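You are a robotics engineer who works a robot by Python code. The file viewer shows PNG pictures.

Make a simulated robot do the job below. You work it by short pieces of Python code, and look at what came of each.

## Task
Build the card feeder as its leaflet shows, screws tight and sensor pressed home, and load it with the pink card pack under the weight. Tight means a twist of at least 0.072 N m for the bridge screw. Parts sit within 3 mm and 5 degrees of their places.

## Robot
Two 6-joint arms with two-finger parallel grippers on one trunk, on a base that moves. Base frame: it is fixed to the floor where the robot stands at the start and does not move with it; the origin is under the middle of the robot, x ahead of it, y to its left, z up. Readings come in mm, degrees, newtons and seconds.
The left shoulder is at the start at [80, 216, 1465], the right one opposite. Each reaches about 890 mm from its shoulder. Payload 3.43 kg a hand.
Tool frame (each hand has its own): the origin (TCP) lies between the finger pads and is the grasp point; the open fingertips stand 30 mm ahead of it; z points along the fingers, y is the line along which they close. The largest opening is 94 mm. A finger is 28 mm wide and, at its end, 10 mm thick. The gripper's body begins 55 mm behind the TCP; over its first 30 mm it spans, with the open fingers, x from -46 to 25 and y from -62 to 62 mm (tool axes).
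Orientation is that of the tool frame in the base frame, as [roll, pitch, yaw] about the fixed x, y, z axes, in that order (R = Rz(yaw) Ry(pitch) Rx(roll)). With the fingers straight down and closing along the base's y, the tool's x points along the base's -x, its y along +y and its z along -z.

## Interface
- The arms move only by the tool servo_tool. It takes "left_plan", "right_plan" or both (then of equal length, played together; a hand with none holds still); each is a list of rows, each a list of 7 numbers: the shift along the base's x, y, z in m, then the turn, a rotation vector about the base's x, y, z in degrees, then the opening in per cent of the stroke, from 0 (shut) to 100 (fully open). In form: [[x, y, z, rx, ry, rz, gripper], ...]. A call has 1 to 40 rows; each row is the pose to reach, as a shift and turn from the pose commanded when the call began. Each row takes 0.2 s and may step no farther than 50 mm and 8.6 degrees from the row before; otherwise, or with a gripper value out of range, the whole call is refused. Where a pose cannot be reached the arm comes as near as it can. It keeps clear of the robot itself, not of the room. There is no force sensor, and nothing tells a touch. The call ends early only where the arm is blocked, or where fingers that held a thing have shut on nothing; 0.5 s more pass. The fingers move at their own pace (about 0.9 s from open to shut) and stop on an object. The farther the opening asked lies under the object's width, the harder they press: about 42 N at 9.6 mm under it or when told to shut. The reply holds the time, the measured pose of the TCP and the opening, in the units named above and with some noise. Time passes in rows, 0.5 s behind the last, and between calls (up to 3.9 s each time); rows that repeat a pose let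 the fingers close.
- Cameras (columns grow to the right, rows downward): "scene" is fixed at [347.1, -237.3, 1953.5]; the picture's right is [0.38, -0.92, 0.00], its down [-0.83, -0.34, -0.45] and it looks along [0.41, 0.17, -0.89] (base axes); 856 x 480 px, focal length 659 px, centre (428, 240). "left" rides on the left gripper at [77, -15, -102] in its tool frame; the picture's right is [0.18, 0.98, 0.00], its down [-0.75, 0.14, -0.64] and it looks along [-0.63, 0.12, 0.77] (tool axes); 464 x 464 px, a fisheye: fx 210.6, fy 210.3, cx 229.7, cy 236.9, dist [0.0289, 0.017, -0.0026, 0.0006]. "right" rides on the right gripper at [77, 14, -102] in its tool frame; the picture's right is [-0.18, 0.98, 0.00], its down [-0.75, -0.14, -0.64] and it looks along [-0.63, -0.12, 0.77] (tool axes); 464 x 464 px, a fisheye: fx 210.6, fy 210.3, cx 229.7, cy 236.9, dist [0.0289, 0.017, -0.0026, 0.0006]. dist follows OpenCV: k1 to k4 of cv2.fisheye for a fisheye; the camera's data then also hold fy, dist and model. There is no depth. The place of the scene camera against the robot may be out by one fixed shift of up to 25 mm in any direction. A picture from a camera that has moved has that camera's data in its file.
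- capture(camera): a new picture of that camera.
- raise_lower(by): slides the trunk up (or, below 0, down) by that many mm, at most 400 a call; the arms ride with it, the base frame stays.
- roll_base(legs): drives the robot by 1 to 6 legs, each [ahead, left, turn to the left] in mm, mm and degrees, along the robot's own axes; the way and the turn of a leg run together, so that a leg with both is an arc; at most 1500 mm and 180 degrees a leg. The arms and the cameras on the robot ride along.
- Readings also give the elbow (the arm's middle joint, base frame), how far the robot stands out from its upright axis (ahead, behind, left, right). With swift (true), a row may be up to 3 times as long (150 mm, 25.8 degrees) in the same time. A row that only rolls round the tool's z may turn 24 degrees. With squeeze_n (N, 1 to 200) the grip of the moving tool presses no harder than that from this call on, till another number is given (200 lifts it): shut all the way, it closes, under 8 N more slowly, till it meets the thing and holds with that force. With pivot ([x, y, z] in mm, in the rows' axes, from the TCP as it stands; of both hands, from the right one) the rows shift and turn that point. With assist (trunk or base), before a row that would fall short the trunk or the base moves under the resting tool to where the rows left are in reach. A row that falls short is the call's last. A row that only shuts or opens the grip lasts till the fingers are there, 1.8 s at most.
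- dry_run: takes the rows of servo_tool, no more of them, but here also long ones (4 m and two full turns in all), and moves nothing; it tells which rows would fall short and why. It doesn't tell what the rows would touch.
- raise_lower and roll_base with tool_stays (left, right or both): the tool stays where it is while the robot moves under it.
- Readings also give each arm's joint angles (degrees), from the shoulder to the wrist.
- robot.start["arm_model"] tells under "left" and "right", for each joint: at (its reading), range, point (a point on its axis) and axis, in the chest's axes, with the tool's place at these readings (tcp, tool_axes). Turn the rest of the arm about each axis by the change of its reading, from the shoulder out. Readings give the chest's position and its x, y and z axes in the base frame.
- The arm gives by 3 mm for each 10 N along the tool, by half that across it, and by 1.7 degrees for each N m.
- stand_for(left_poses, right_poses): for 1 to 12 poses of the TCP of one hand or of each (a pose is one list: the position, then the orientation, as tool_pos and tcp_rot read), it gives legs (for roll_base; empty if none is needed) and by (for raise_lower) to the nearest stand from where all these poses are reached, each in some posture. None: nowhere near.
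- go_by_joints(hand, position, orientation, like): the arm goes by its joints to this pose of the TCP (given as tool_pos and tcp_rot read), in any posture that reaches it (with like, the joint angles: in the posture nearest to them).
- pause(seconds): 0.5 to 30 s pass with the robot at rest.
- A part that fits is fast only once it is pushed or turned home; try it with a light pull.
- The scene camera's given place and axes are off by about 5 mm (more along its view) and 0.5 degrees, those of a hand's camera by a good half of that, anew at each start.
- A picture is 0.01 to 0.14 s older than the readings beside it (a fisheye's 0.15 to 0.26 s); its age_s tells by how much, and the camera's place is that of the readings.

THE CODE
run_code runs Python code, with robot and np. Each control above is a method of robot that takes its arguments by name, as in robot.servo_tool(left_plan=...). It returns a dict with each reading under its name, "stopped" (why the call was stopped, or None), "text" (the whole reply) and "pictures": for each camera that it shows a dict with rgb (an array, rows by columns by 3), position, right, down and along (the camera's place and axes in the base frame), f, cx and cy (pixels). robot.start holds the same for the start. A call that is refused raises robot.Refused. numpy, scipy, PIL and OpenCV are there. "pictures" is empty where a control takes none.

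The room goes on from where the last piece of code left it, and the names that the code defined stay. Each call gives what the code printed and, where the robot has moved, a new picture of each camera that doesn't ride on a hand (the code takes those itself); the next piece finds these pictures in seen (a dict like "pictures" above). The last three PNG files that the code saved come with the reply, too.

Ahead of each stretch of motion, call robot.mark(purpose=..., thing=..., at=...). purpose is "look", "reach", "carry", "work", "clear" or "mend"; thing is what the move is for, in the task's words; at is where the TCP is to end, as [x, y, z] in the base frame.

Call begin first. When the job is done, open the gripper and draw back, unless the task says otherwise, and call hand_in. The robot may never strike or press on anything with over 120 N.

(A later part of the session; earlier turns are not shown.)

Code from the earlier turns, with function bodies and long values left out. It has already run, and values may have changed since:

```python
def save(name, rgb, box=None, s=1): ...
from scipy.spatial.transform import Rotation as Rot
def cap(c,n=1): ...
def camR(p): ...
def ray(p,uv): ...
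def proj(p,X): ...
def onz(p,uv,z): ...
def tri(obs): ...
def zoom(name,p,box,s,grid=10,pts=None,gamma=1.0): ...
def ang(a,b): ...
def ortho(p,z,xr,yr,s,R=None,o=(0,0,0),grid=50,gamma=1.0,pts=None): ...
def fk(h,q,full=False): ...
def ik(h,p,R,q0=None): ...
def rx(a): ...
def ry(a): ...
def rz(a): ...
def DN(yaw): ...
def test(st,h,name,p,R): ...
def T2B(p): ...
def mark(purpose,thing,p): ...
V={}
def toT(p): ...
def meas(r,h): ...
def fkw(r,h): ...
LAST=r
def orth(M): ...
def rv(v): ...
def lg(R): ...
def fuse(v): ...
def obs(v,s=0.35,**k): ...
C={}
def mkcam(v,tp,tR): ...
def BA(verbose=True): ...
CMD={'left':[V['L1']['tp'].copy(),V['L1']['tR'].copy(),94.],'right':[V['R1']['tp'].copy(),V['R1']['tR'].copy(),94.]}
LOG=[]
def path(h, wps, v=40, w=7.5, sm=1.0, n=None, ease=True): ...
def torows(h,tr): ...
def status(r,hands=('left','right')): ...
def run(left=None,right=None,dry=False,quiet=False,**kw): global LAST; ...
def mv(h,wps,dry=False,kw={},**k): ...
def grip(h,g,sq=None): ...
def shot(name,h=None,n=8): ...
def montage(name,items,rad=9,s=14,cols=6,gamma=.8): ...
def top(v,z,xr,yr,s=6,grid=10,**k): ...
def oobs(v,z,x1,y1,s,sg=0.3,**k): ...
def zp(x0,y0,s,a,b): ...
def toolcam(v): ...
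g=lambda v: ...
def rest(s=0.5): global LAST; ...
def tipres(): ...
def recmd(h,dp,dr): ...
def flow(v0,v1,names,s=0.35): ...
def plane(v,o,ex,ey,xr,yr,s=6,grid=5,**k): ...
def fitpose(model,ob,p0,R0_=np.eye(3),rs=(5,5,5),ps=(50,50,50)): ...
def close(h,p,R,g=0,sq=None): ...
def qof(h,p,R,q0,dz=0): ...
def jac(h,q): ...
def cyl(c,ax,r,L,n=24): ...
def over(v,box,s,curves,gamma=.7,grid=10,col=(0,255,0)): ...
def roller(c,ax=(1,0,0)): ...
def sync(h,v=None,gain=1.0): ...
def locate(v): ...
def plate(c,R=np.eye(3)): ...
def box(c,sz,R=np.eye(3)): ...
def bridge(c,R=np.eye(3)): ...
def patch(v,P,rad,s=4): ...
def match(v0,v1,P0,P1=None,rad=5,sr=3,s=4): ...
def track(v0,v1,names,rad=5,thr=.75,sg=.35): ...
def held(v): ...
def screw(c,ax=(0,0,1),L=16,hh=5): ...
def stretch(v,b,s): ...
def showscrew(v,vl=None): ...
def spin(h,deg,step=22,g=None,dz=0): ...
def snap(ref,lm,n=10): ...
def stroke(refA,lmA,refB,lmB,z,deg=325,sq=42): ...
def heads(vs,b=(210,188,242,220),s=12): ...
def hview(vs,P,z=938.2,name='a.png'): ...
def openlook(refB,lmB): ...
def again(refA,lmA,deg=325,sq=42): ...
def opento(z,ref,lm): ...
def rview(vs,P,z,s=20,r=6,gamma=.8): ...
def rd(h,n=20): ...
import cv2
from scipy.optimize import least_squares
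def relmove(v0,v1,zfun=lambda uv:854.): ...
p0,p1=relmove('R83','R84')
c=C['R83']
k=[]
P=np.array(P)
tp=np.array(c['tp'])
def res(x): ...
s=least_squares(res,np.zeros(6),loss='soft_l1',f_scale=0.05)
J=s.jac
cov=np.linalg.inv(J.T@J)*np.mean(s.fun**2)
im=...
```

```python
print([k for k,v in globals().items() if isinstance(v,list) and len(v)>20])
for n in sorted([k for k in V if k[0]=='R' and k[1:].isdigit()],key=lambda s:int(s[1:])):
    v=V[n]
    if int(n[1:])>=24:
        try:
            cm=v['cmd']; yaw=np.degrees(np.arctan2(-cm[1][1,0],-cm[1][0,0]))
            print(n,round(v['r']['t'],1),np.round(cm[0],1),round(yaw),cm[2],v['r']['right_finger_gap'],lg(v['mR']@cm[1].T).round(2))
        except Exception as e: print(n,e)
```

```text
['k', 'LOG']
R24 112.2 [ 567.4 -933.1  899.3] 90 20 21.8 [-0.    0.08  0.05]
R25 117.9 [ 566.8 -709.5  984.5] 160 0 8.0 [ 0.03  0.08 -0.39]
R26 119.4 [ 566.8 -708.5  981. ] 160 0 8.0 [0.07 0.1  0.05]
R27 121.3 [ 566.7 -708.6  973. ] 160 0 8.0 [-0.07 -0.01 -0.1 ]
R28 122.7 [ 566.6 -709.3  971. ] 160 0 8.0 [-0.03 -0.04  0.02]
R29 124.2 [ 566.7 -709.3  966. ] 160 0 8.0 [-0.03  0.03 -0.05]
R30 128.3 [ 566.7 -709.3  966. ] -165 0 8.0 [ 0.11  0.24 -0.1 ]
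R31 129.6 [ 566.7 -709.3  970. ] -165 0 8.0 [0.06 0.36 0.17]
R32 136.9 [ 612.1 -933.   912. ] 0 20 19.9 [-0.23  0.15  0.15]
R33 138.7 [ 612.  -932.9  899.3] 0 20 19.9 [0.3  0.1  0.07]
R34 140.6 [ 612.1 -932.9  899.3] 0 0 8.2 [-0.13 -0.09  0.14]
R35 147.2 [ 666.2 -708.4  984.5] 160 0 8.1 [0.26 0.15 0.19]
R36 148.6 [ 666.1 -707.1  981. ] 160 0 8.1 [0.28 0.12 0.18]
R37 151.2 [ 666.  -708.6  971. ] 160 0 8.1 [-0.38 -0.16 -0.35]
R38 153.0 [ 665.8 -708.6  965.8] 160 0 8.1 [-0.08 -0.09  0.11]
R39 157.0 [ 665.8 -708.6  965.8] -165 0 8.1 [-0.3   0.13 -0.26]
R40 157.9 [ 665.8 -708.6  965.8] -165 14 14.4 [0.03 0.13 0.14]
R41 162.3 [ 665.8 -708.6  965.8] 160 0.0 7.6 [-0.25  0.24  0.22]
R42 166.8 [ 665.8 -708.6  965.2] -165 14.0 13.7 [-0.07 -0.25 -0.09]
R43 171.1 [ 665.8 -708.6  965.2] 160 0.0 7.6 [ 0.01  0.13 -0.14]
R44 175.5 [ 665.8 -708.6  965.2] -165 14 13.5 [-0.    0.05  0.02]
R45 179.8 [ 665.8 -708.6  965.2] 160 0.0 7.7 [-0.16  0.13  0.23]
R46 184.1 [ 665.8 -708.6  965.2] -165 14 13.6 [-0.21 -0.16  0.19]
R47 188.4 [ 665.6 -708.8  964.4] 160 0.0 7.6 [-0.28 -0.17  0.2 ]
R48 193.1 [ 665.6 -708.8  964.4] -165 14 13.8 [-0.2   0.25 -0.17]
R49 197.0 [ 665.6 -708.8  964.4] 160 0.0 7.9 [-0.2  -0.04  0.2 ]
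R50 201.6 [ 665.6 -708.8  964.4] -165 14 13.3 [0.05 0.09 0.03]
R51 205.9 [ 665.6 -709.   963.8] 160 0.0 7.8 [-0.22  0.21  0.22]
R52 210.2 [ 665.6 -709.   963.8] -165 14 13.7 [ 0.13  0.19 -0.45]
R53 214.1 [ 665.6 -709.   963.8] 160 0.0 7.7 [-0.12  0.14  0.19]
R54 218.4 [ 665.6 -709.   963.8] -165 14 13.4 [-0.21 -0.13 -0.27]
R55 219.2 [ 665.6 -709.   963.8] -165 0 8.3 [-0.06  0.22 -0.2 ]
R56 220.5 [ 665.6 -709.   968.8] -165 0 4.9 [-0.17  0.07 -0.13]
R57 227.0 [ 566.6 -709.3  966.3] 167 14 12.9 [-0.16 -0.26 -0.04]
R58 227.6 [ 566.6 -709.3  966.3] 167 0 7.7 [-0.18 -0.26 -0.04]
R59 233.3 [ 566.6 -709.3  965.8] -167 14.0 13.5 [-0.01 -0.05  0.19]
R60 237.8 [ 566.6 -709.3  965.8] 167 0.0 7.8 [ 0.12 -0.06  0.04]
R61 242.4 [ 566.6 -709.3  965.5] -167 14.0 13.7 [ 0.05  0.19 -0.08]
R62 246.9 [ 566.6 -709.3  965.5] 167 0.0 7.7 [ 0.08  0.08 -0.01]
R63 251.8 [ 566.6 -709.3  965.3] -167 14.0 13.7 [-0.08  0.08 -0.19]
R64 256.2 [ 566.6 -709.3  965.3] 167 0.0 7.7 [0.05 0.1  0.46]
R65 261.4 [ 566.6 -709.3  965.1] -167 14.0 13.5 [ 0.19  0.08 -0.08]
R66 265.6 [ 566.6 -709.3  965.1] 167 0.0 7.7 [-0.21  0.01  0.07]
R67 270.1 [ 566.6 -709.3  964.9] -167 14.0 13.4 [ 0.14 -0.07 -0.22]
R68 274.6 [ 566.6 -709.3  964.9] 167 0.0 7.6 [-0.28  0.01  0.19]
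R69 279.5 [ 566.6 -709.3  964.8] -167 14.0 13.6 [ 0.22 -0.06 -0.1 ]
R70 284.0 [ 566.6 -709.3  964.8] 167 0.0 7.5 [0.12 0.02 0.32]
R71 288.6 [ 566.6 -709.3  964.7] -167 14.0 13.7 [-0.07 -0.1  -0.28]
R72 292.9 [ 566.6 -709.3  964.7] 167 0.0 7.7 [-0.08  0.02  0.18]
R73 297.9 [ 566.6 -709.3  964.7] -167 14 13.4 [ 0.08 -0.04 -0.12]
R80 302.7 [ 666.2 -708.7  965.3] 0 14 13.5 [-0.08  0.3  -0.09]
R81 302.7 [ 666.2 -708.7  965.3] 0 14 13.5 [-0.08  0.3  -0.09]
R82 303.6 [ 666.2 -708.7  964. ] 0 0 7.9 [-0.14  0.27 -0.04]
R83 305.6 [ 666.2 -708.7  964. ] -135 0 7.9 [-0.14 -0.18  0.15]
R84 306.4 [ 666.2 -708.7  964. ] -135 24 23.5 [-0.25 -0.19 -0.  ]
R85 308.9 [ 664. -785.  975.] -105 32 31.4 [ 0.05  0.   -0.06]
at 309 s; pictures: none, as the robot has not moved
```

```python
print(len(LOG), type(LOG[0]))
e=LOG[-3]
print([type(x) for x in e] if isinstance(e,(tuple,list)) else e.keys())
for n in ['R28','R29','R30','R31','R38','R39','R40','R41','R53','R54','R55','R56','R57','R58','R72','R73']:
    v=V[n]; print(n,round(v['r']['t'],1),np.round(v['cmd'][0],1),'meas',np.round(v['mp'],1),'tp',np.round(C[n]['tp'],1),v['r']['right_finger_gap'],v['r']['stopped'])
print(V['R55']['r']['text'][:400]); print(V['R56']['r']['text'][:400])
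```

```text
170 <class 'tuple'>
[<class 'str'>, <class 'dict'>, <class 'dict'>, <class 'dict'>]
R28 122.7 [ 566.6 -709.3  971. ] meas [ 566.1 -709.3  971. ] tp [ 566.4 -709.2  971.1] 8.0 None
R29 124.2 [ 566.7 -709.3  966. ] meas [ 567.6 -709.3  967.3] tp [ 566.8 -709.3  967.5] 8.0 None
R30 128.3 [ 566.7 -709.3  966. ] meas [ 566.7 -708.7  965.9] tp [ 566.9 -709.5  966.7] 8.0 None
R31 129.6 [ 566.7 -709.3  970. ] meas [ 566.4 -708.5  965.9] tp [ 566.9 -709.4  966.6] 8.0 None
R38 153.0 [ 665.8 -708.6  965.8] meas [ 666.4 -708.6  966.8] tp [ 666.1 -708.7  967. ] 8.1 None
R39 157.0 [ 665.8 -708.6  965.8] meas [ 665.5 -709.1  965.5] tp [ 666.1 -708.7  965.7] 8.1 None
R40 157.9 [ 665.8 -708.6  965.8] meas [ 665.8 -707.4  965.2] tp [ 666.7 -707.6  965.3] 14.4 None
R41 162.3 [ 665.8 -708.6  965.8] meas [ 666.4 -707.9  965.5] tp [ 666.3 -708.5  965.6] 7.6 None
R53 214.1 [ 665.6 -709.   963.8] meas [ 667.1 -708.6  964.9] tp [ 666.2 -708.7  965. ] 7.7 None
R54 218.4 [ 665.6 -709.   963.8] meas [ 666.4 -709.9  964.6] tp [ 666.  -709.9  964.7] 13.4 None
R55 219.2 [ 665.6 -709.   963.8] meas [ 666.9 -708.2  964.7] tp [ 666.1 -708.8  964.6] 8.3 None
R56 220.5 [ 665.6 -709.   968.8] meas [ 666.8 -709.   969.1] tp [ 666.1 -708.7  965.9] 4.9 None
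R57 227.0 [ 566.6 -709.3  966.3] meas [ 566.3 -708.8  966.5] tp [ 566.4 -709.   966.3] 12.9 None
R58 227.6 [ 566.6 -709.3  966.3] meas [ 566.3 -708.9  966.2] tp [ 566.3 -709.1  966.1] 7.7 None
R72 292.9 [ 566.6 -709.3  964.7] meas [ 565.8 -709.8  965.1] tp [ 566.5 -709.2  965. ] 7.7 None
R73 297.9 [ 566.6 -709.3  964.7] meas [ 567.5 -708.9  963.9] tp [ 567.1 -709.   965.2] 13.4 None
t: 219.2
left_tool_pos: [800.7, -55.1, 1005.6]
left_tcp_rot: [-179.9, 0.1, -143.7]
left_finger_gap: 20.1
left_joint angles: [-35.5, 9.7, 0.0, 104.4, -0.1, -114.0, 35.5]
left_elbow: [495.0, -57.6, 1117.5]
right_tool_pos: [955.9, -178.8, 964.2]
right_tcp_rot: [-180.0, 0.2, 51.0]
right_finger_gap: 8.3
right_joint angles: [-0.8, 4.9, 0.0, 103.0, -0.1, -108.2, 166.1]
right_elbow: [708.1, -366.4, 1105.4
t: 220.5
left_tool_pos: [801.4, -54.6, 1005.3]
left_tcp_rot: [-179.9, 0.1, -143.7]
left_finger_gap: 20.1
left_joint angles: [-35.5, 9.8, 0.0, 104.4, -0.1, -114.0, 35.5]
left_elbow: [495.9, -59.7, 1117.3]
right_tool_pos: [956.6, -178.8, 969.7]
right_tcp_rot: [179.9, 0.1, 51.1]
right_finger_gap: 4.9
right_joint angles: [-0.9, 5.0, 0.0, 103.8, -0.2, -108.8, 166.1]
right_elbow: [708.1, -366.4, 1105.4]
at 309 s; pictures: none, as the robot has not moved
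```

```python
e=LOG[-3]
print(e[0],[list(x.keys())[:8] for x in e[1:]])
for e in LOG:
    r=[x for x in e[1:] if isinstance(x,dict) and 't' in x]
    if not r: continue
    r=r[0]; t=r['t']
    if 110<t<160 or 212<t<232 or t>295:
        a=[x for x in e[1:] if isinstance(x,dict) and ('right_plan' in x or 'left_plan' in x or 'seconds' in x or 'squeeze_n' in x)]
        a=a[0] if a else {}
        rp=a.get('right_plan')
        print(t,e[0],'sq',a.get('squeeze_n'),'rows',None if rp is None else (len(rp),np.round(np.array(rp[-1])*[1000,1000,1000,1,1,1,1],1).tolist()),'gap',r['right_finger_gap'],'z',r['right_tool_pos'][2])
```

```text
ok [['right'], ['stopped', 'text', 't', 'left_tool_pos', 'left_tcp_rot', 'left_finger_gap', 'left_joint angles', 'left_elbow'], ['left', 'right']]
110.3 pause sq None rows None gap 21.8 z 912.8
111.7 ok sq None rows None gap 21.8 z 900.0
112.2 pause sq None rows None gap 21.8 z 900.2
113.6 ok sq None rows None gap 8.0 z 900.2
117.4 ok sq None rows None gap 8.0 z 985.3
117.9 pause sq None rows None gap 8.0 z 985.4
118.9 ok sq None rows None gap 8.0 z 982.1
119.4 pause sq None rows None gap 8.0 z 982.1
120.8 ok sq None rows None gap 8.0 z 972.4
121.3 pause sq None rows None gap 8.0 z 972.4
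122.2 ok sq None rows None gap 8.0 z 971.9
122.7 pause sq None rows None gap 8.0 z 971.9
123.7 ok sq None rows None gap 8.0 z 967.6
124.2 pause sq None rows None gap 8.0 z 967.6
127.8 ok sq None rows None gap 8.0 z 966.1
128.3 pause sq None rows None gap 8.0 z 966.1
129.1 ok sq None rows None gap 8.0 z 966.2
129.6 pause sq None rows None gap 8.0 z 966.2
130.5 ok sq None rows None gap 17.0 z 967.9
136.4 ok sq None rows None gap 19.9 z 911.2
136.9 pause sq None rows None gap 19.9 z 911.6
138.2 ok sq None rows None gap 19.9 z 900.6
138.7 pause sq None rows None gap 19.9 z 900.8
140.6 ok sq None rows None gap 8.2 z 900.6
146.7 ok sq None rows None gap 8.1 z 984.7
147.2 pause sq None rows None gap 8.1 z 984.7
148.1 ok sq None rows None gap 8.1 z 981.1
148.6 pause sq None rows None gap 8.1 z 981.1
149.6 ok sq None rows None gap 8.1 z 976.0
150.7 ok sq None rows None gap 8.1 z 971.5
151.2 pause sq None rows None gap 8.1 z 971.6
152.5 ok sq None rows None gap 8.1 z 967.2
153.0 pause sq None rows None gap 8.1 z 967.2
156.5 ok sq None rows None gap 8.1 z 965.3
157.0 pause sq None rows None gap 8.1 z 965.3
157.9 ok sq None rows None gap 14.4 z 965.3
214.1 ok sq None rows None gap 7.7 z 964.5
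217.7 ok sq None rows None gap 8.0 z 964.5
218.4 ok sq None rows None gap 13.4 z 964.8
219.2 ok sq None rows None gap 8.3 z 964.2
220.0 ok sq None rows None gap 8.3 z 964.3
220.5 pause sq None rows None gap 4.9 z 969.7
225.0 ok sq None rows None gap 12.9 z 988.8
226.5 ok sq None rows None gap 12.9 z 966.2
227.0 pause sq None rows None gap 12.9 z 966.2
227.6 ok sq None rows None gap 7.7 z 965.9
231.8 ok sq None rows None gap 7.7 z 965.8
296.7 ok sq None rows None gap 7.7 z 963.8
297.2 pause sq None rows None gap 7.6 z 963.8
297.9 ok sq None rows None gap 13.4 z 963.8
300.9 ok sq None rows None gap 13.5 z 990.6
302.2 ok sq None rows None gap 13.5 z 967.3
302.7 pause sq None rows None gap 13.5 z 967.5
303.6 ok sq None rows None gap 7.9 z 964.9
305.6 ok sq None rows None gap 7.9 z 964.8
306.4 ok sq None rows None gap 23.5 z 964.9
308.4 ok sq None rows None gap 31.4 z 974.3
308.9 pause sq None rows None gap 31.4 z 974.2
at 309 s; pictures: none, as the robot has not moved
```

```python
montage('a.png',[('R85',n) for n in ['b2','b3','u1','u4','u3']]+[('R84',n) for n in ['b3','b4','u4','u3','u1','t2','sen']]+[('R81',n) for n in ['b1','b2','u1','u2','u3','u4','t3','sen']])
for v in ['R81','R85']:
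    pass
im=np.hstack([rview(['R81'],(616.3,-709.0),933.2,s=20,r=12),rview(['R85'],(616.3,-709.0),933.2,s=20,r=12)])
save('b.png',im,None,1)
im=[]
for v in ['R23','R24','R32','R33']:
    uv=np.array(proj(C[v],np.array([676.6,-932.4,880.]))).ravel();print(v,uv)
```

```text
R23 [103.1  223.98]
R24 [ 96.66 235.01]
R32 [242.38 262.56]
R33 [241.5  272.02]
at 309 s; pictures: a.png, b.png
```

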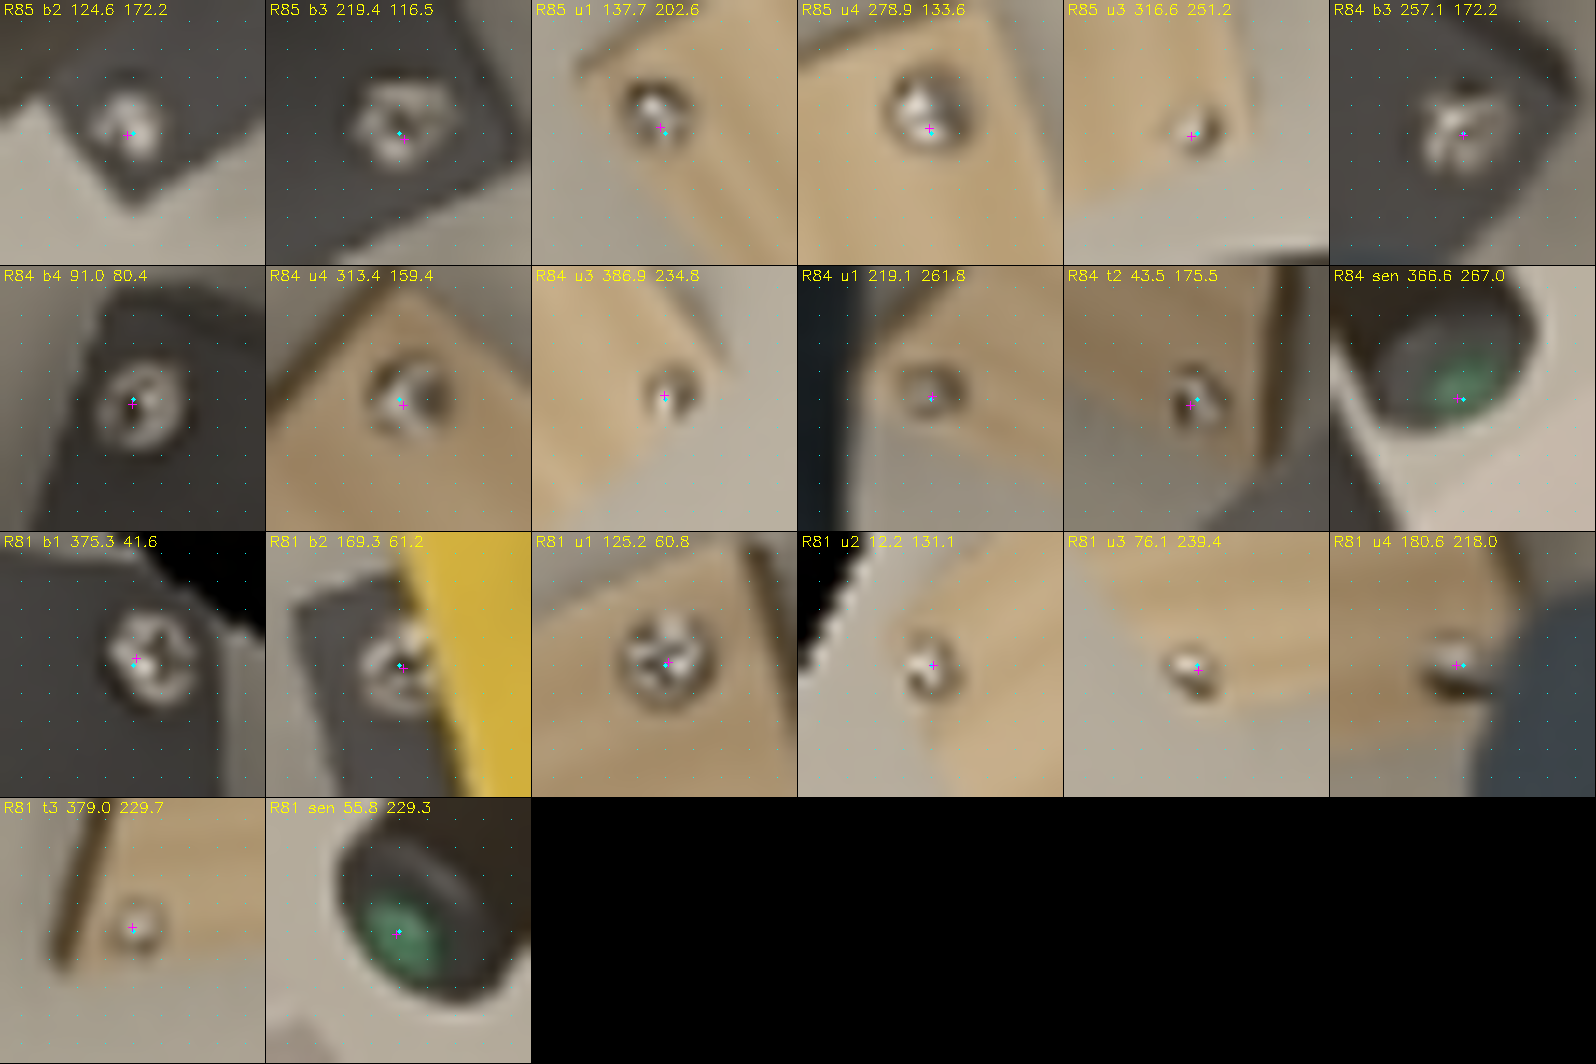

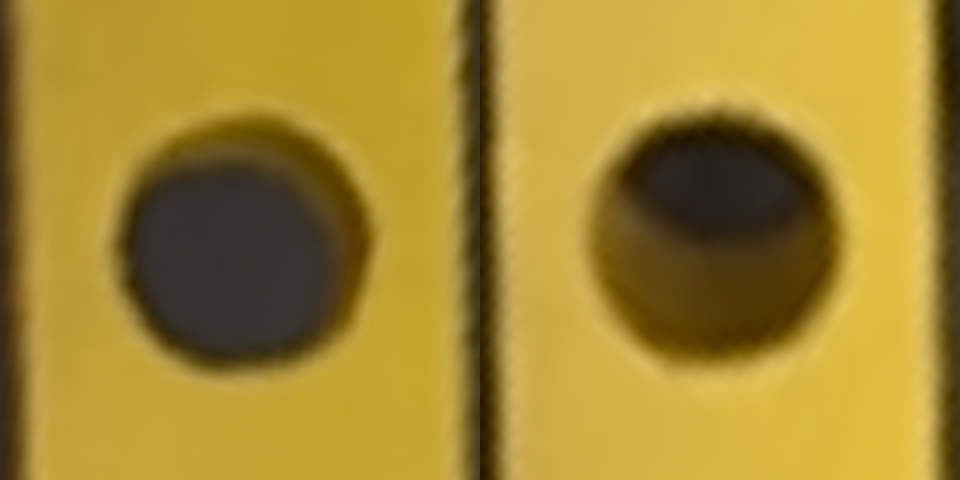

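```python
def circ(c,r,z,n=40):
    t=np.linspace(0,2*np.pi,n);return np.c_[c[0]+r*np.cos(t),c[1]+r*np.sin(t),np.full(n,z)]
def ov(v,P,rad,s,curves,gamma=0.6):
    uv=np.array(proj(C[v],np.array(P,float))).ravel()
    x0,y0=int(round(uv[0]))-rad,int(round(uv[1]))-rad
    I=V[v].get('f32',V[v]['rgb']).astype(np.float32)
    M=np.array([[1/s,0,x0+0.5/s-0.5],[0,1/s,y0+0.5/s-0.5]])
    im=cv2.warpAffine(I,M,(2*rad*s,2*rad*s),flags=cv2.INTER_CUBIC|cv2.WARP_INVERSE_MAP)
    im=(255*(np.clip(im,0,255)/255)**gamma).astype(np.uint8).copy()
    for cu in curves:
        q=np.array([np.array(proj(C[v],np.array(p,float))).ravel() for p in cu])
        q=(q-[x0,y0]+0.5)*s-0.5
        cv2.polylines(im,[np.round(q*16).astype(np.int32)],False,(0,255,0),1,cv2.LINE_AA,4)
    cv2.putText(im,'%s %d %d x%d'%(v,x0,y0,s),(3,14),0,0.5,(255,255,0),1)
    return im
sc=(676.6,-932.4)
cs=[circ(sc,9,898),circ(sc,9,870)]
save('a.png',np.vstack([np.hstack([ov(v,(676.6,-932.4,878),26,10,cs) for v in vs]) for vs in (['R23','R24','R15'],['R81','R84','R22'])]),None,1)
for v in V:
    if v[0] in 'LR' and v in C:
        P=np.array([900,-700,990.]); uv=np.array(proj(C[v],P)).ravel()
        if np.hypot(*(uv-[230,237]))<200 and uv[1]<250: print(v,uv.round(),np.linalg.norm(P-C[v]['position']).round(),end='; ')
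```

```text
at 309 s; pictures: a.png
```

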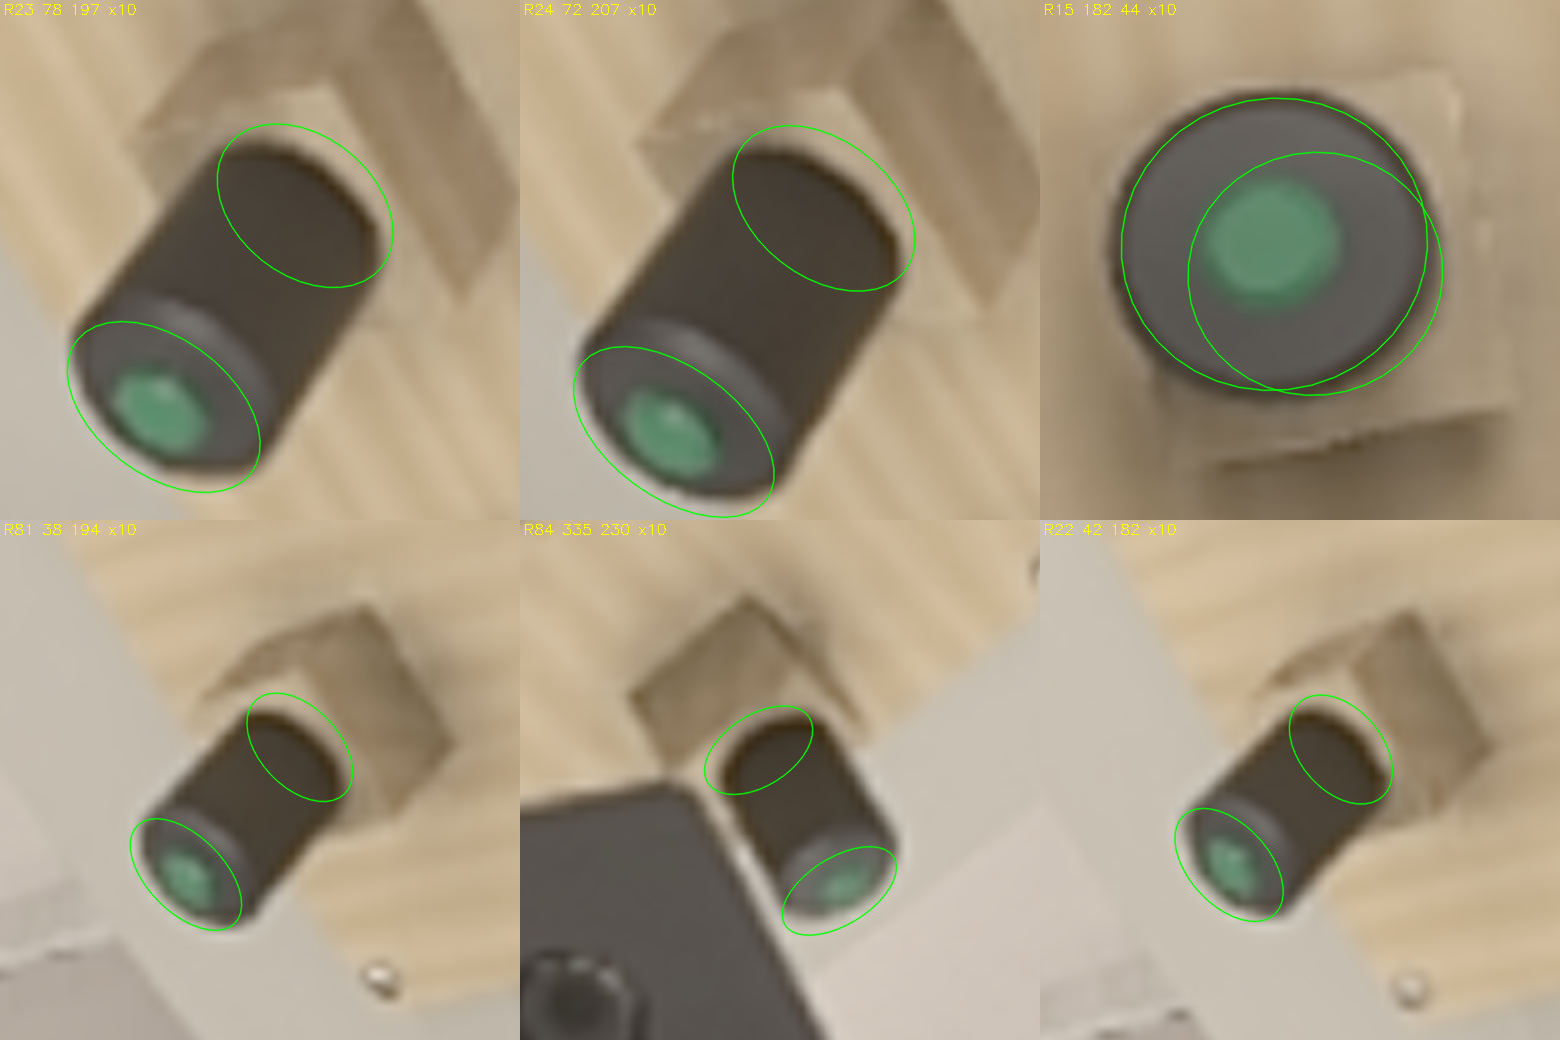

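```python
P=np.array([625,45,880.])
for v in V:
    if v[0] in 'LR' and v in C:
        uv=np.array(proj(C[v],P)).ravel()
        if np.hypot(*(uv-[230,237]))<245: print(v,uv.round(),np.linalg.norm(P-C[v]['position']).round(),end='; ')
print()
zoom('a.png',V['S0'],(80,290,170,360),12,grid=10)
for z in (880,890,900):
    print(z,[onz(C['S0'],uv,z).round(1).tolist() for uv in [(98.3,310),(144.5,304.3),(96.3,339)]])
zoom('b.png',V['S0'],(340,50,565,170),7,grid=1000)
```

```text
L0 [413. 107.] 449.0; R15 [282. 384.] 977.0; R18 [282. 385.] 976.0; L19 [467. 237.] 624.0; L20 [466. 237.] 624.0; L21 [466. 237.] 624.0; L22 [467. 237.] 624.0; R23 [257. 396.] 1062.0; R24 [257. 399.] 1062.0; R25 [ 12. 297.] 822.0; L25 [467. 237.] 624.0; R26 [  9. 296.] 819.0; R27 [  8. 299.] 815.0; L27 [467. 237.] 624.0; R28 [  8. 299.] 817.0; L28 [467. 237.] 624.0; R29 [  7. 300.] 817.0; L29 [466. 237.] 625.0; L30 [467. 237.] 624.0; L32 [467. 237.] 624.0; R35 [ 35. 313.] 827.0; R36 [ 34. 313.] 825.0; R37 [ 34. 319.] 824.0; R38 [ 32. 319.] 823.0; R41 [ 31. 319.] 822.0; R43 [ 33. 319.] 823.0; R45 [ 31. 319.] 822.0; R47 [ 31. 319.] 822.0; R49 [ 31. 319.] 822.0; R51 [ 31. 319.] 822.0; R53 [ 32. 319.] 822.0; L72 [466. 237.] 624.0; L80 [467. 237.] 624.0; 
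880 [[668.0, 77.8, 880.0], [660.2, -0.6, 880.0], [615.1, 81.9, 880.0]]
890 [[663.2, 73.6, 890.0], [655.4, -4.1, 890.0], [610.8, 77.7, 890.0]]
900 [[658.3, 69.3, 900.0], [650.6, -7.7, 900.0], [606.4, 73.4, 900.0]]
at 309 s; pictures: a.png, b.png
```

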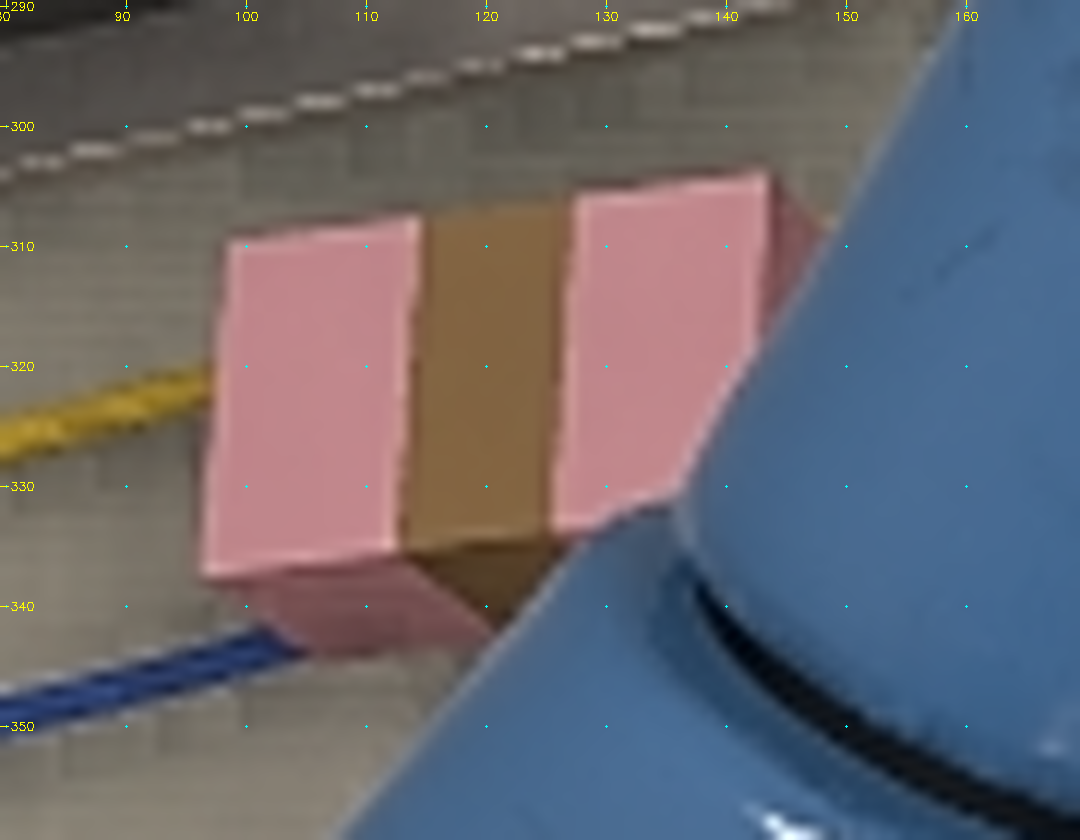

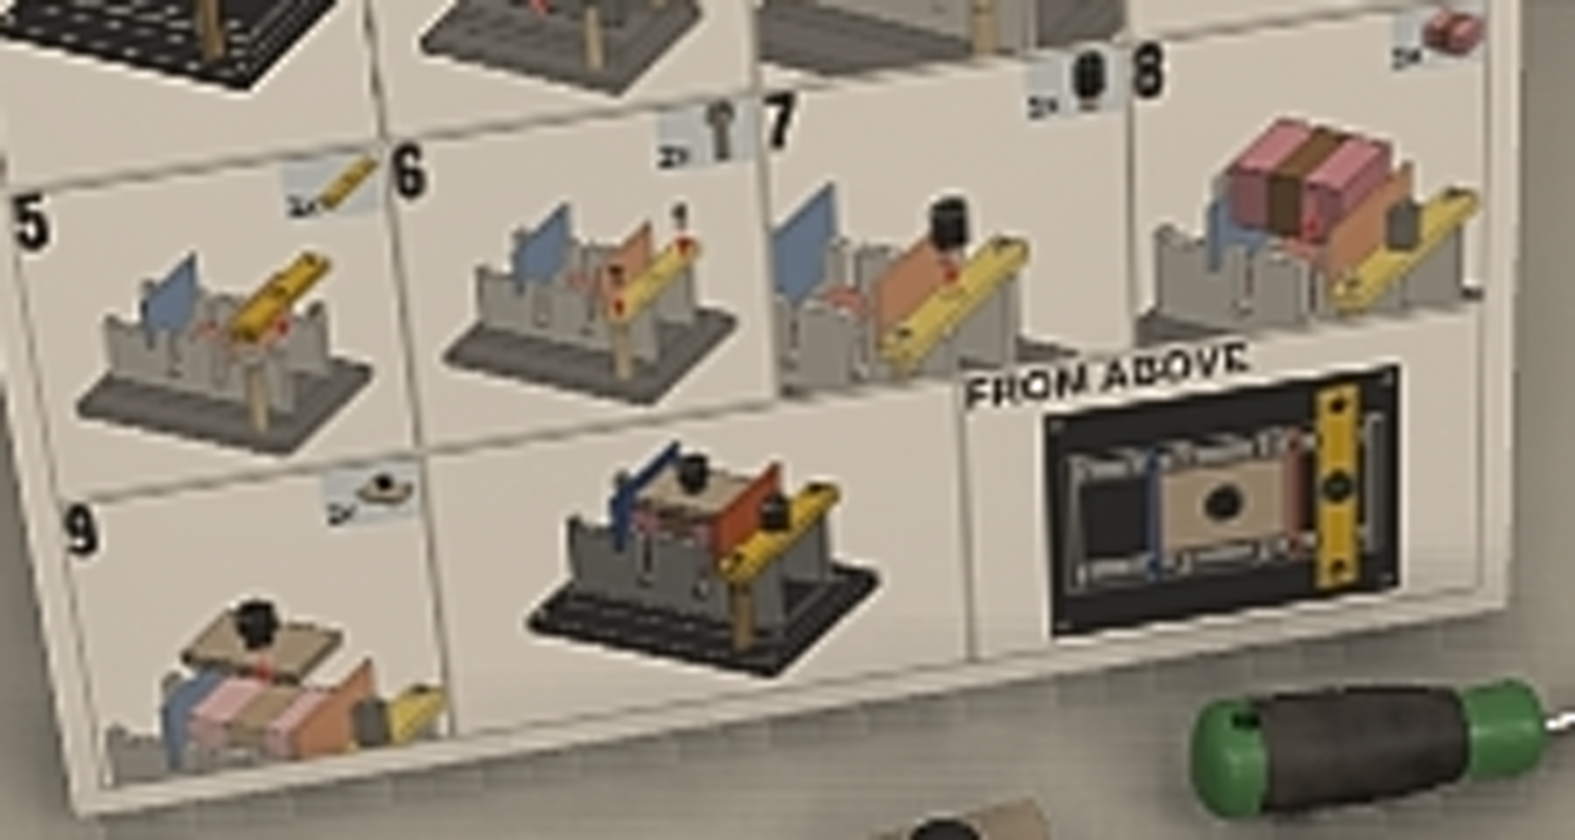

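```python
Lp=path('left',[((618,-400,992),DN(15),35),((626,-150,985),DN(65),65),((632.5,20,962),DN(85),72),((633,37,950),DN(85),72,15)],v=45)
n=len(Lp);print(n)
Rp=path('right',[((673,-880,958),DN(-93),32),((676.6,-929,938),DN(-90),32,25),((676.6,-932.4,914),DN(-90),32,12)],n=n)
print(len(Rp))
run(left=Lp,right=Rp,dry=True)
mark('reach','sensor',(676.6,-932.4,908.5))
run(left=Lp,right=Rp)
rest()
status(LAST)
shot('R86',n=12);shot('L86',n=12)
save('a.png',V['R86']['rgb'],None,2);save('b.png',V['L86']['rgb'],None,2)
```

```text
17
17
17 rows: every row is in reach
t 312.8 rows 17
  left cmd [633.  37. 950.] err [-0.46  4.04 -2.7 ] [-0.03 -0.3  -0.  ] gap 72.4 q [43.0, 19.2, 0.0, 80.5, 0.2, -99.4, 41.8] chest 1464.6
  right cmd [ 676.6 -932.4  914. ] err [ 0.1  -0.93 -0.9 ] [ 0.3  0.2 -0.1] gap 31.4 q [29.4, 14.8, 0.0, 80.8, 0.2, -95.9, 60.7] chest 1464.6
  left cmd [633.  37. 950.] err [-0.24  4.   -3.  ] [-0.03 -0.3  -0.  ] gap 72.4 q [43.0, 19.2, 0.0, 80.5, 0.2, -99.3, 41.8] chest 1464.6
  right cmd [ 676.6 -932.4  914. ] err [ 0.22 -0.77 -0.9 ] [ 0.3  0.2 -0.1] gap 31.4 q [29.4, 14.8, 0.0, 80.8, 0.2, -95.9, 60.7] chest 1464.6
R86 fused-cmd [ 0.28 -0.41 -0.52] [ 0.28  0.2  -0.04]
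L86 fused-cmd [-1.16  2.57 -3.27] [ 0.07 -0.34 -0.09]
at 313 s; pictures: scene, a.png, b.png
```

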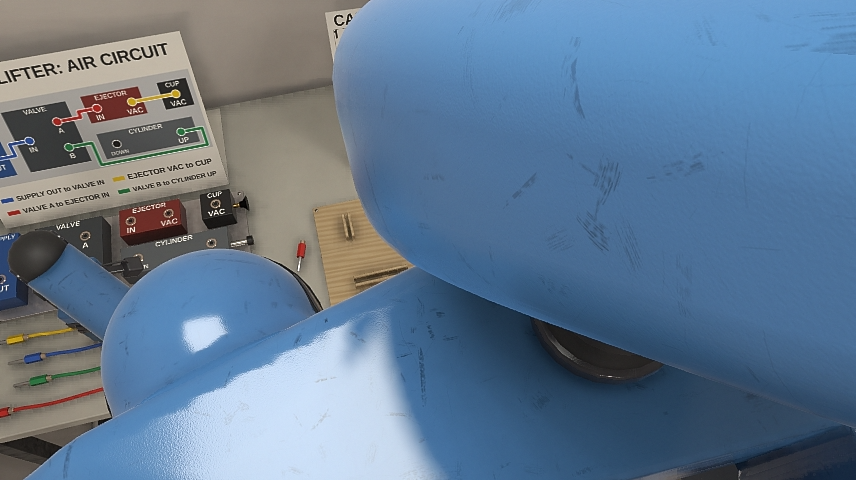

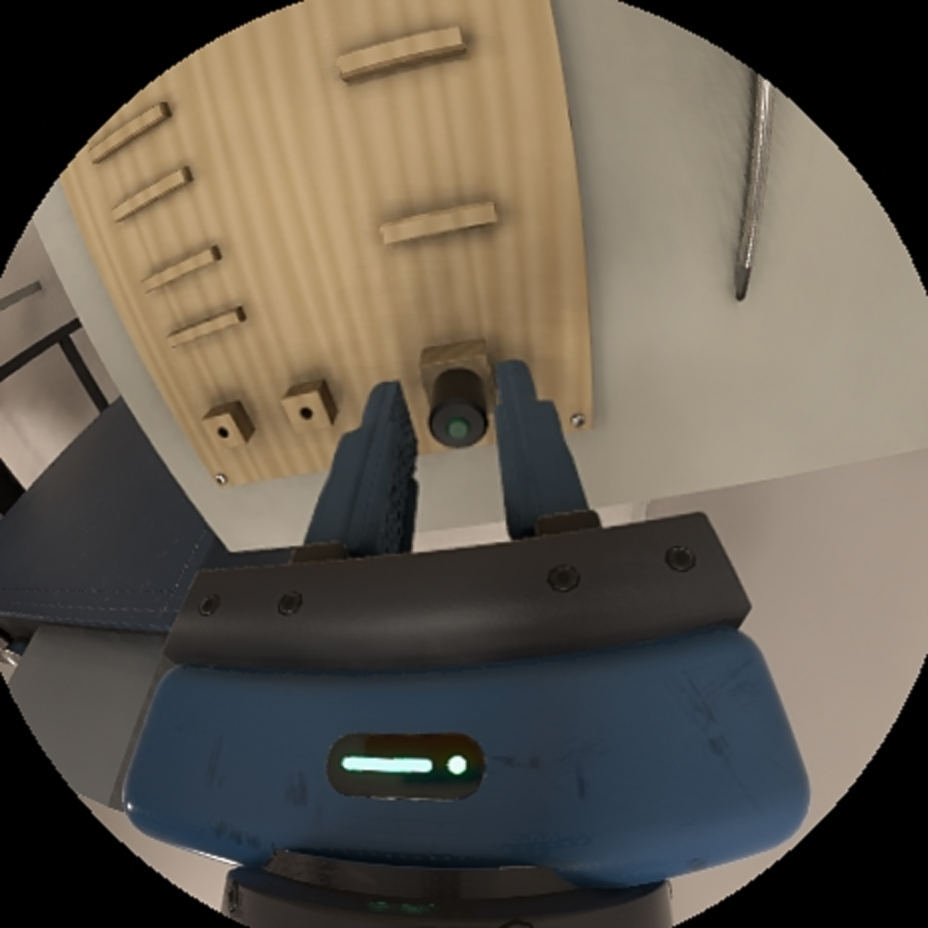

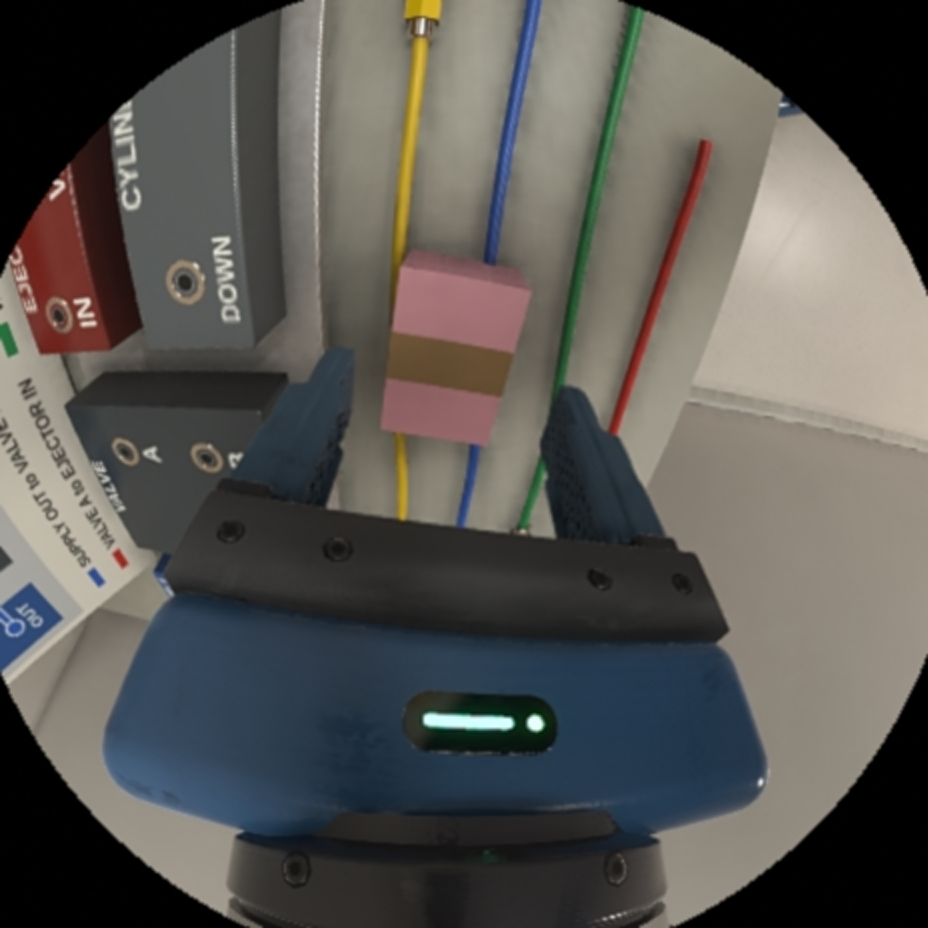

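```python
montage('a.png',[('R86',n) for n in ['u2','u3','sen','hold','blk']])
cs=[circ(sc,9,897),circ(sc,9,873),circ(sc,3.6,898.5)]
save('b.png',ov('R86',(676.6,-932.4,880),32,12,cs),None,1)
zoom('c.png',V['L86'],(175,115,285,235),9,grid=10,gamma=0.8)
```

```text
at 313 s; pictures: a.png, b.png, c.png
```

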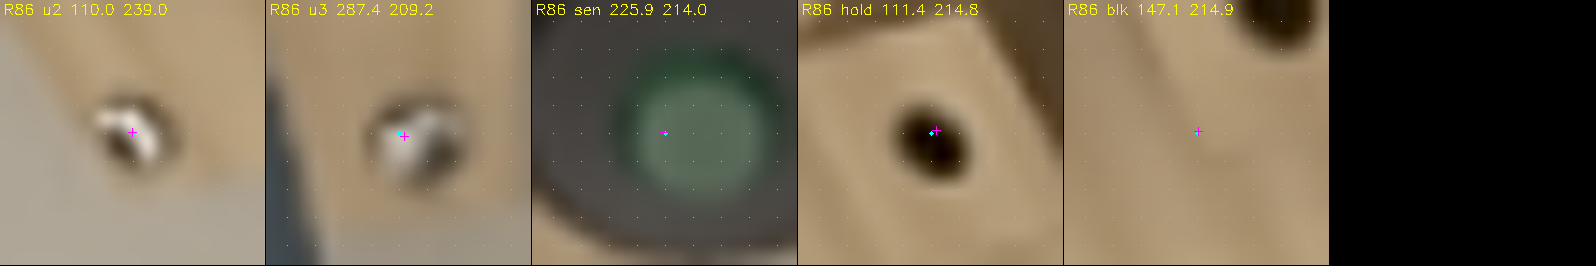

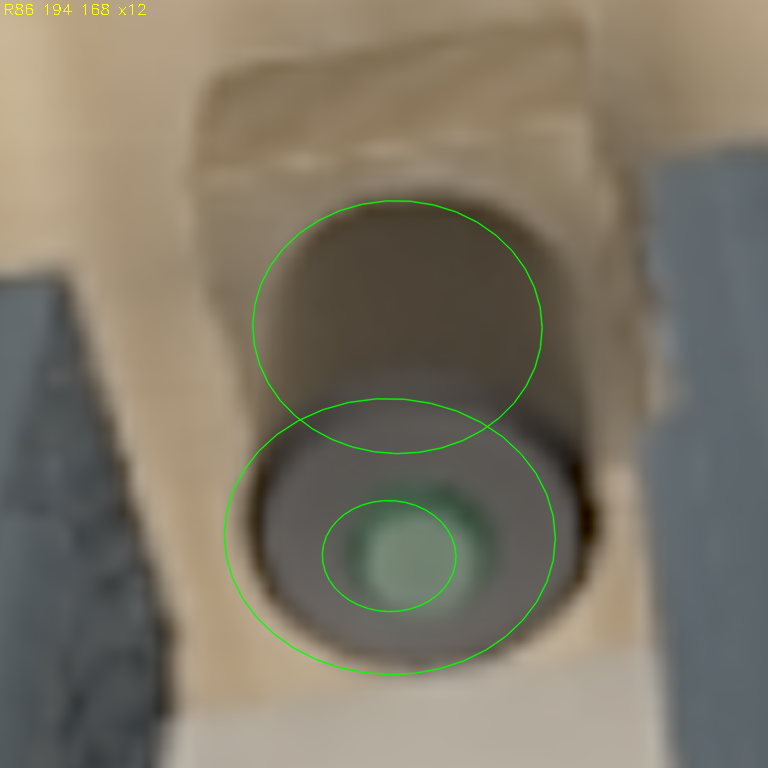

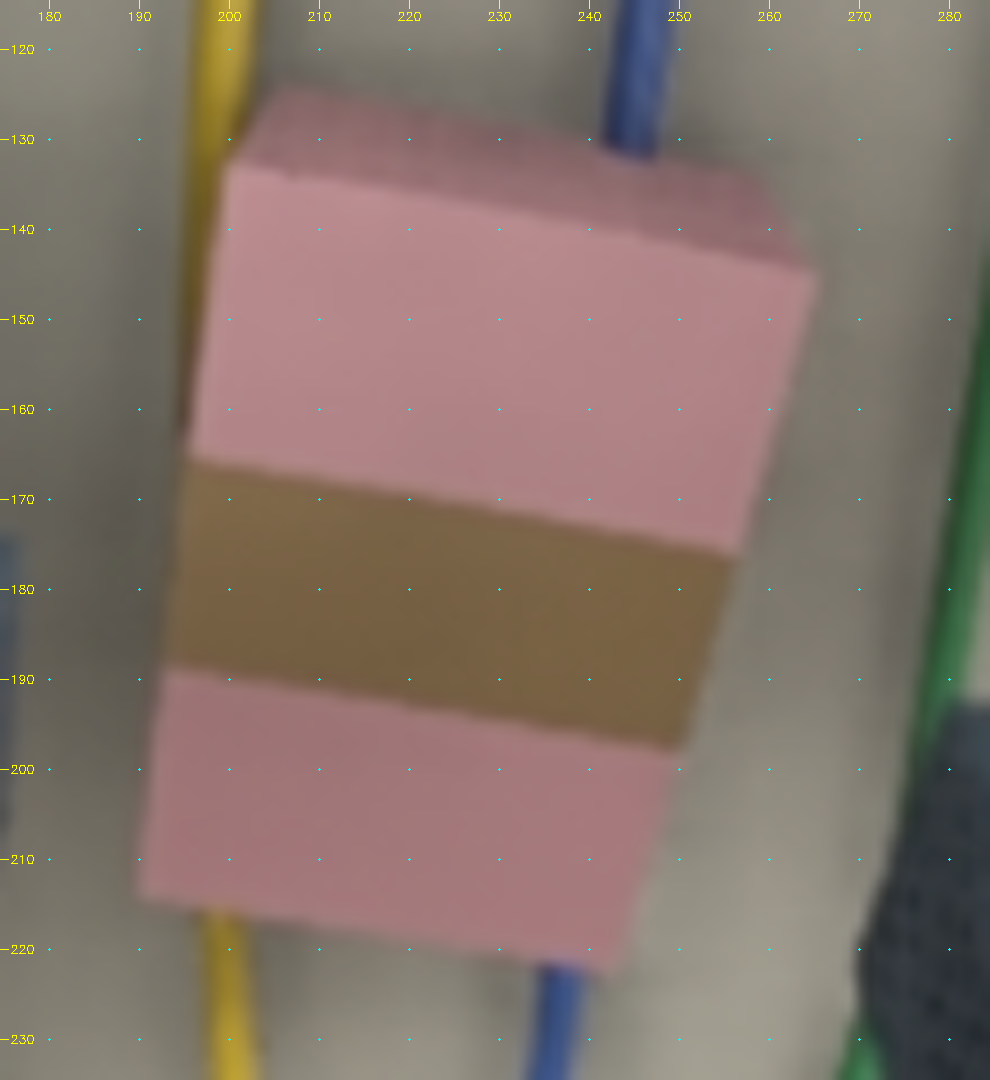

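```python
obs('R86',u2=(110.1,239.1),u3=(288.1,209.5),hold=(111.0,215.7))
print(locate('R86'))
print(C['R86']['tp'], lg(C['R86']['tR']@DN(-90).T))
for z in (897,898,899): print(z,onz(C['R86'],(228.5,214.2),z))
ob=[('R86',(228.5,214.2)),('R15',(182+23.2-0.5,44+24.0-0.5)),('R23',(78+16.0-0.5,197+41.5-0.5)),('R24',(72+14.9-0.5,207+43.6-0.5)),('R81',(38+18.6-0.5,194+36.1-0.5)),('R22',(42+19.0-0.5,182+35.0-0.5))]
t=tri([(C[v],uv) for v,uv in ob]);print(t)
t0=t[0] if isinstance(t,tuple) else t
for v,uv in ob: print(v,(np.array(proj(C[v],t0)).ravel()-uv).round(2))
# pack
def pk(x):
    R=Rot.from_rotvec(np.radians(x[3:6])).as_matrix()
    return lambda a,b,c: x[:3]+R@np.array([a*x[6]/2,b*x[7]/2,-c*x[8]])
PO=[('L86',(1,-1,0),(199.7,133.0),1),('L86',(-1,-1,0),(265.7,145.0),1),('L86',(1,1,0),(189.8,214.3),1),('L86',(-1,1,0),(243.3,222.8),1),('L86',(1,-1,1),(205.3,124.0),.7),('L86',(-1,-1,1),(258,133.7),.7),
('S0',(1,1,0),(98.4,309.7),1),('S0',(1,-1,0),(143.6,304.0),1),('S0',(-1,1,0),(96.2,337.6),1),('S0',(-1,1,1),(105.5,344.8),.5)]
def pres(x):
    f=pk(x);r=[]
    for v,k,uv,w in PO:
        P=f(*k)+(np.r_[x[9:11],0] if v=='S0' else 0)
        r+=list((np.array(proj(C[v],P)).ravel()-uv)*w/0.3)
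    return np.r_[r,x[3:5]/2,x[9:11]/2,(x[2]-x[8]-853)/3]
s=least_squares(pres,[633,37,890,0,0,-5,50,76,36,0,0]);print(s.x.round(2),s.fun.round(1));print(np.sqrt(np.diag(np.linalg.inv(s.jac.T@s.jac))).round(2))
xp=s.x
f=pk(xp)
cu=[[f(1,1,c),f(1,-1,c),f(-1,-1,c),f(-1,1,c),f(1,1,c)] for c in (0,1)]
save('a.png',np.hstack([ov('L0',f(0,0,.5),30,10,cu,0.8),ov('S0',f(0,0,.5),30,10,cu,0.8)]),None,1)
```

```text
R86 corr [-0.32 -0.   -0.75 -0.01 -0.   -0.02] tp [ 676.56 -932.82  912.73] -cmd [-0.04 -0.42 -1.27] [ 0.27  0.19 -0.07] rms 0.27 []
None
[ 676.56 -932.82  912.73] [ 0.27  0.19 -0.07]
897 [ 677.77 -933.43  897.  ]
898 [ 677.91 -932.78  898.  ]
899 [ 678.04 -932.12  899.  ]
(array([ 677.14, -932.47,  898.19]), [array([-1.3, -0. ]), array([-0.8,  0.6]), array([-0.4, -0.3]), array([-0.3,  0.1]), array([ 0.1, -0.1]), array([-0.,  0.])])
R86 [-1.26 -0.04]
R15 [-0.82  0.55]
R23 [-0.36 -0.35]
R24 [-0.27  0.07]
R81 [ 0.07 -0.12]
R22 [-0.04  0.01]
[634.16  38.4  890.24   0.34  -0.67  -5.33  50.52  75.56  40.43   0.55  -0.67] [ 0.5 -1.1 -0.9  0.2  0.   1.  -0.  -0.4 -0.6 -0.1  1.3  0.9  0.2 -0.1 -1.  -0.1  0.   0.3  1.6 -0.   0.2 -0.3  0.3 -0.3 -1.1]
[0.13 0.55 1.16 0.47 0.4  0.17 0.38 0.6  1.35 0.61 0.36]
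at 313 s; pictures: a.png
```

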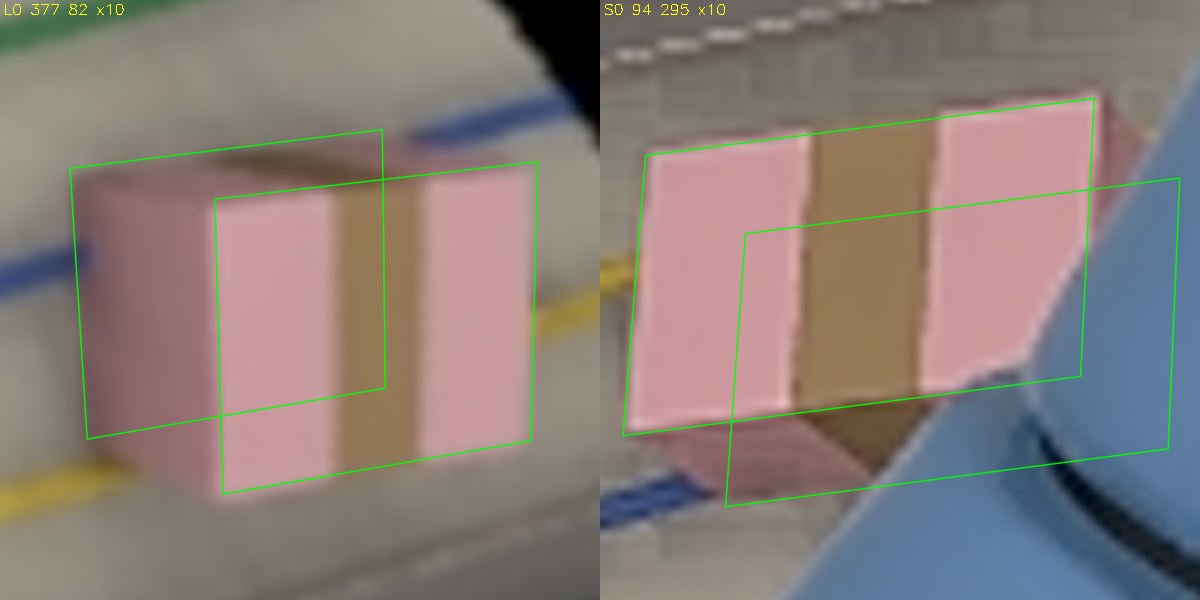

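```python
sync('right','R86')
print(CMD['right'][0])
p=np.array([677.5,-932.6,908.7])
mark('reach','sensor',p)
close('right',p,DN(-90),0,42)
shot('R87',n=12)
track('R86','R87',['u2','u3','hold'])
cs=[circ((677.5,-932.6),9,896.7),circ((677.5,-932.6),9,872.7),circ((677.5,-932.6),3.6,898.2)]
save('b.png',ov('R87',(676.6,-932.4,880),32,12,cs),None,1)
```

```text
[ 676.56 -932.82  912.73]
t 314.1 rows 2
  right cmd [ 677.5 -932.6  908.7] err [-0.31 -1.59 -0.2 ] [-0.3 -0.1 -0.1] gap 18.3 q [29.1, 14.7, 0.0, 80.1, -0.2, -94.6, 60.9] chest 1464.6
R87 fused-cmd [ 0.25 -1.1  -0.16] [-0.38 -0.13 -0.05]
R87 corr [ 0.05  0.46 -0.19  0.   -0.03 -0.03] tp [ 677.8  -933.24  908.35] -cmd [ 0.3  -0.64 -0.35] [-0.38 -0.16 -0.08] rms 0.13 []
at 314 s; pictures: scene, b.png
```

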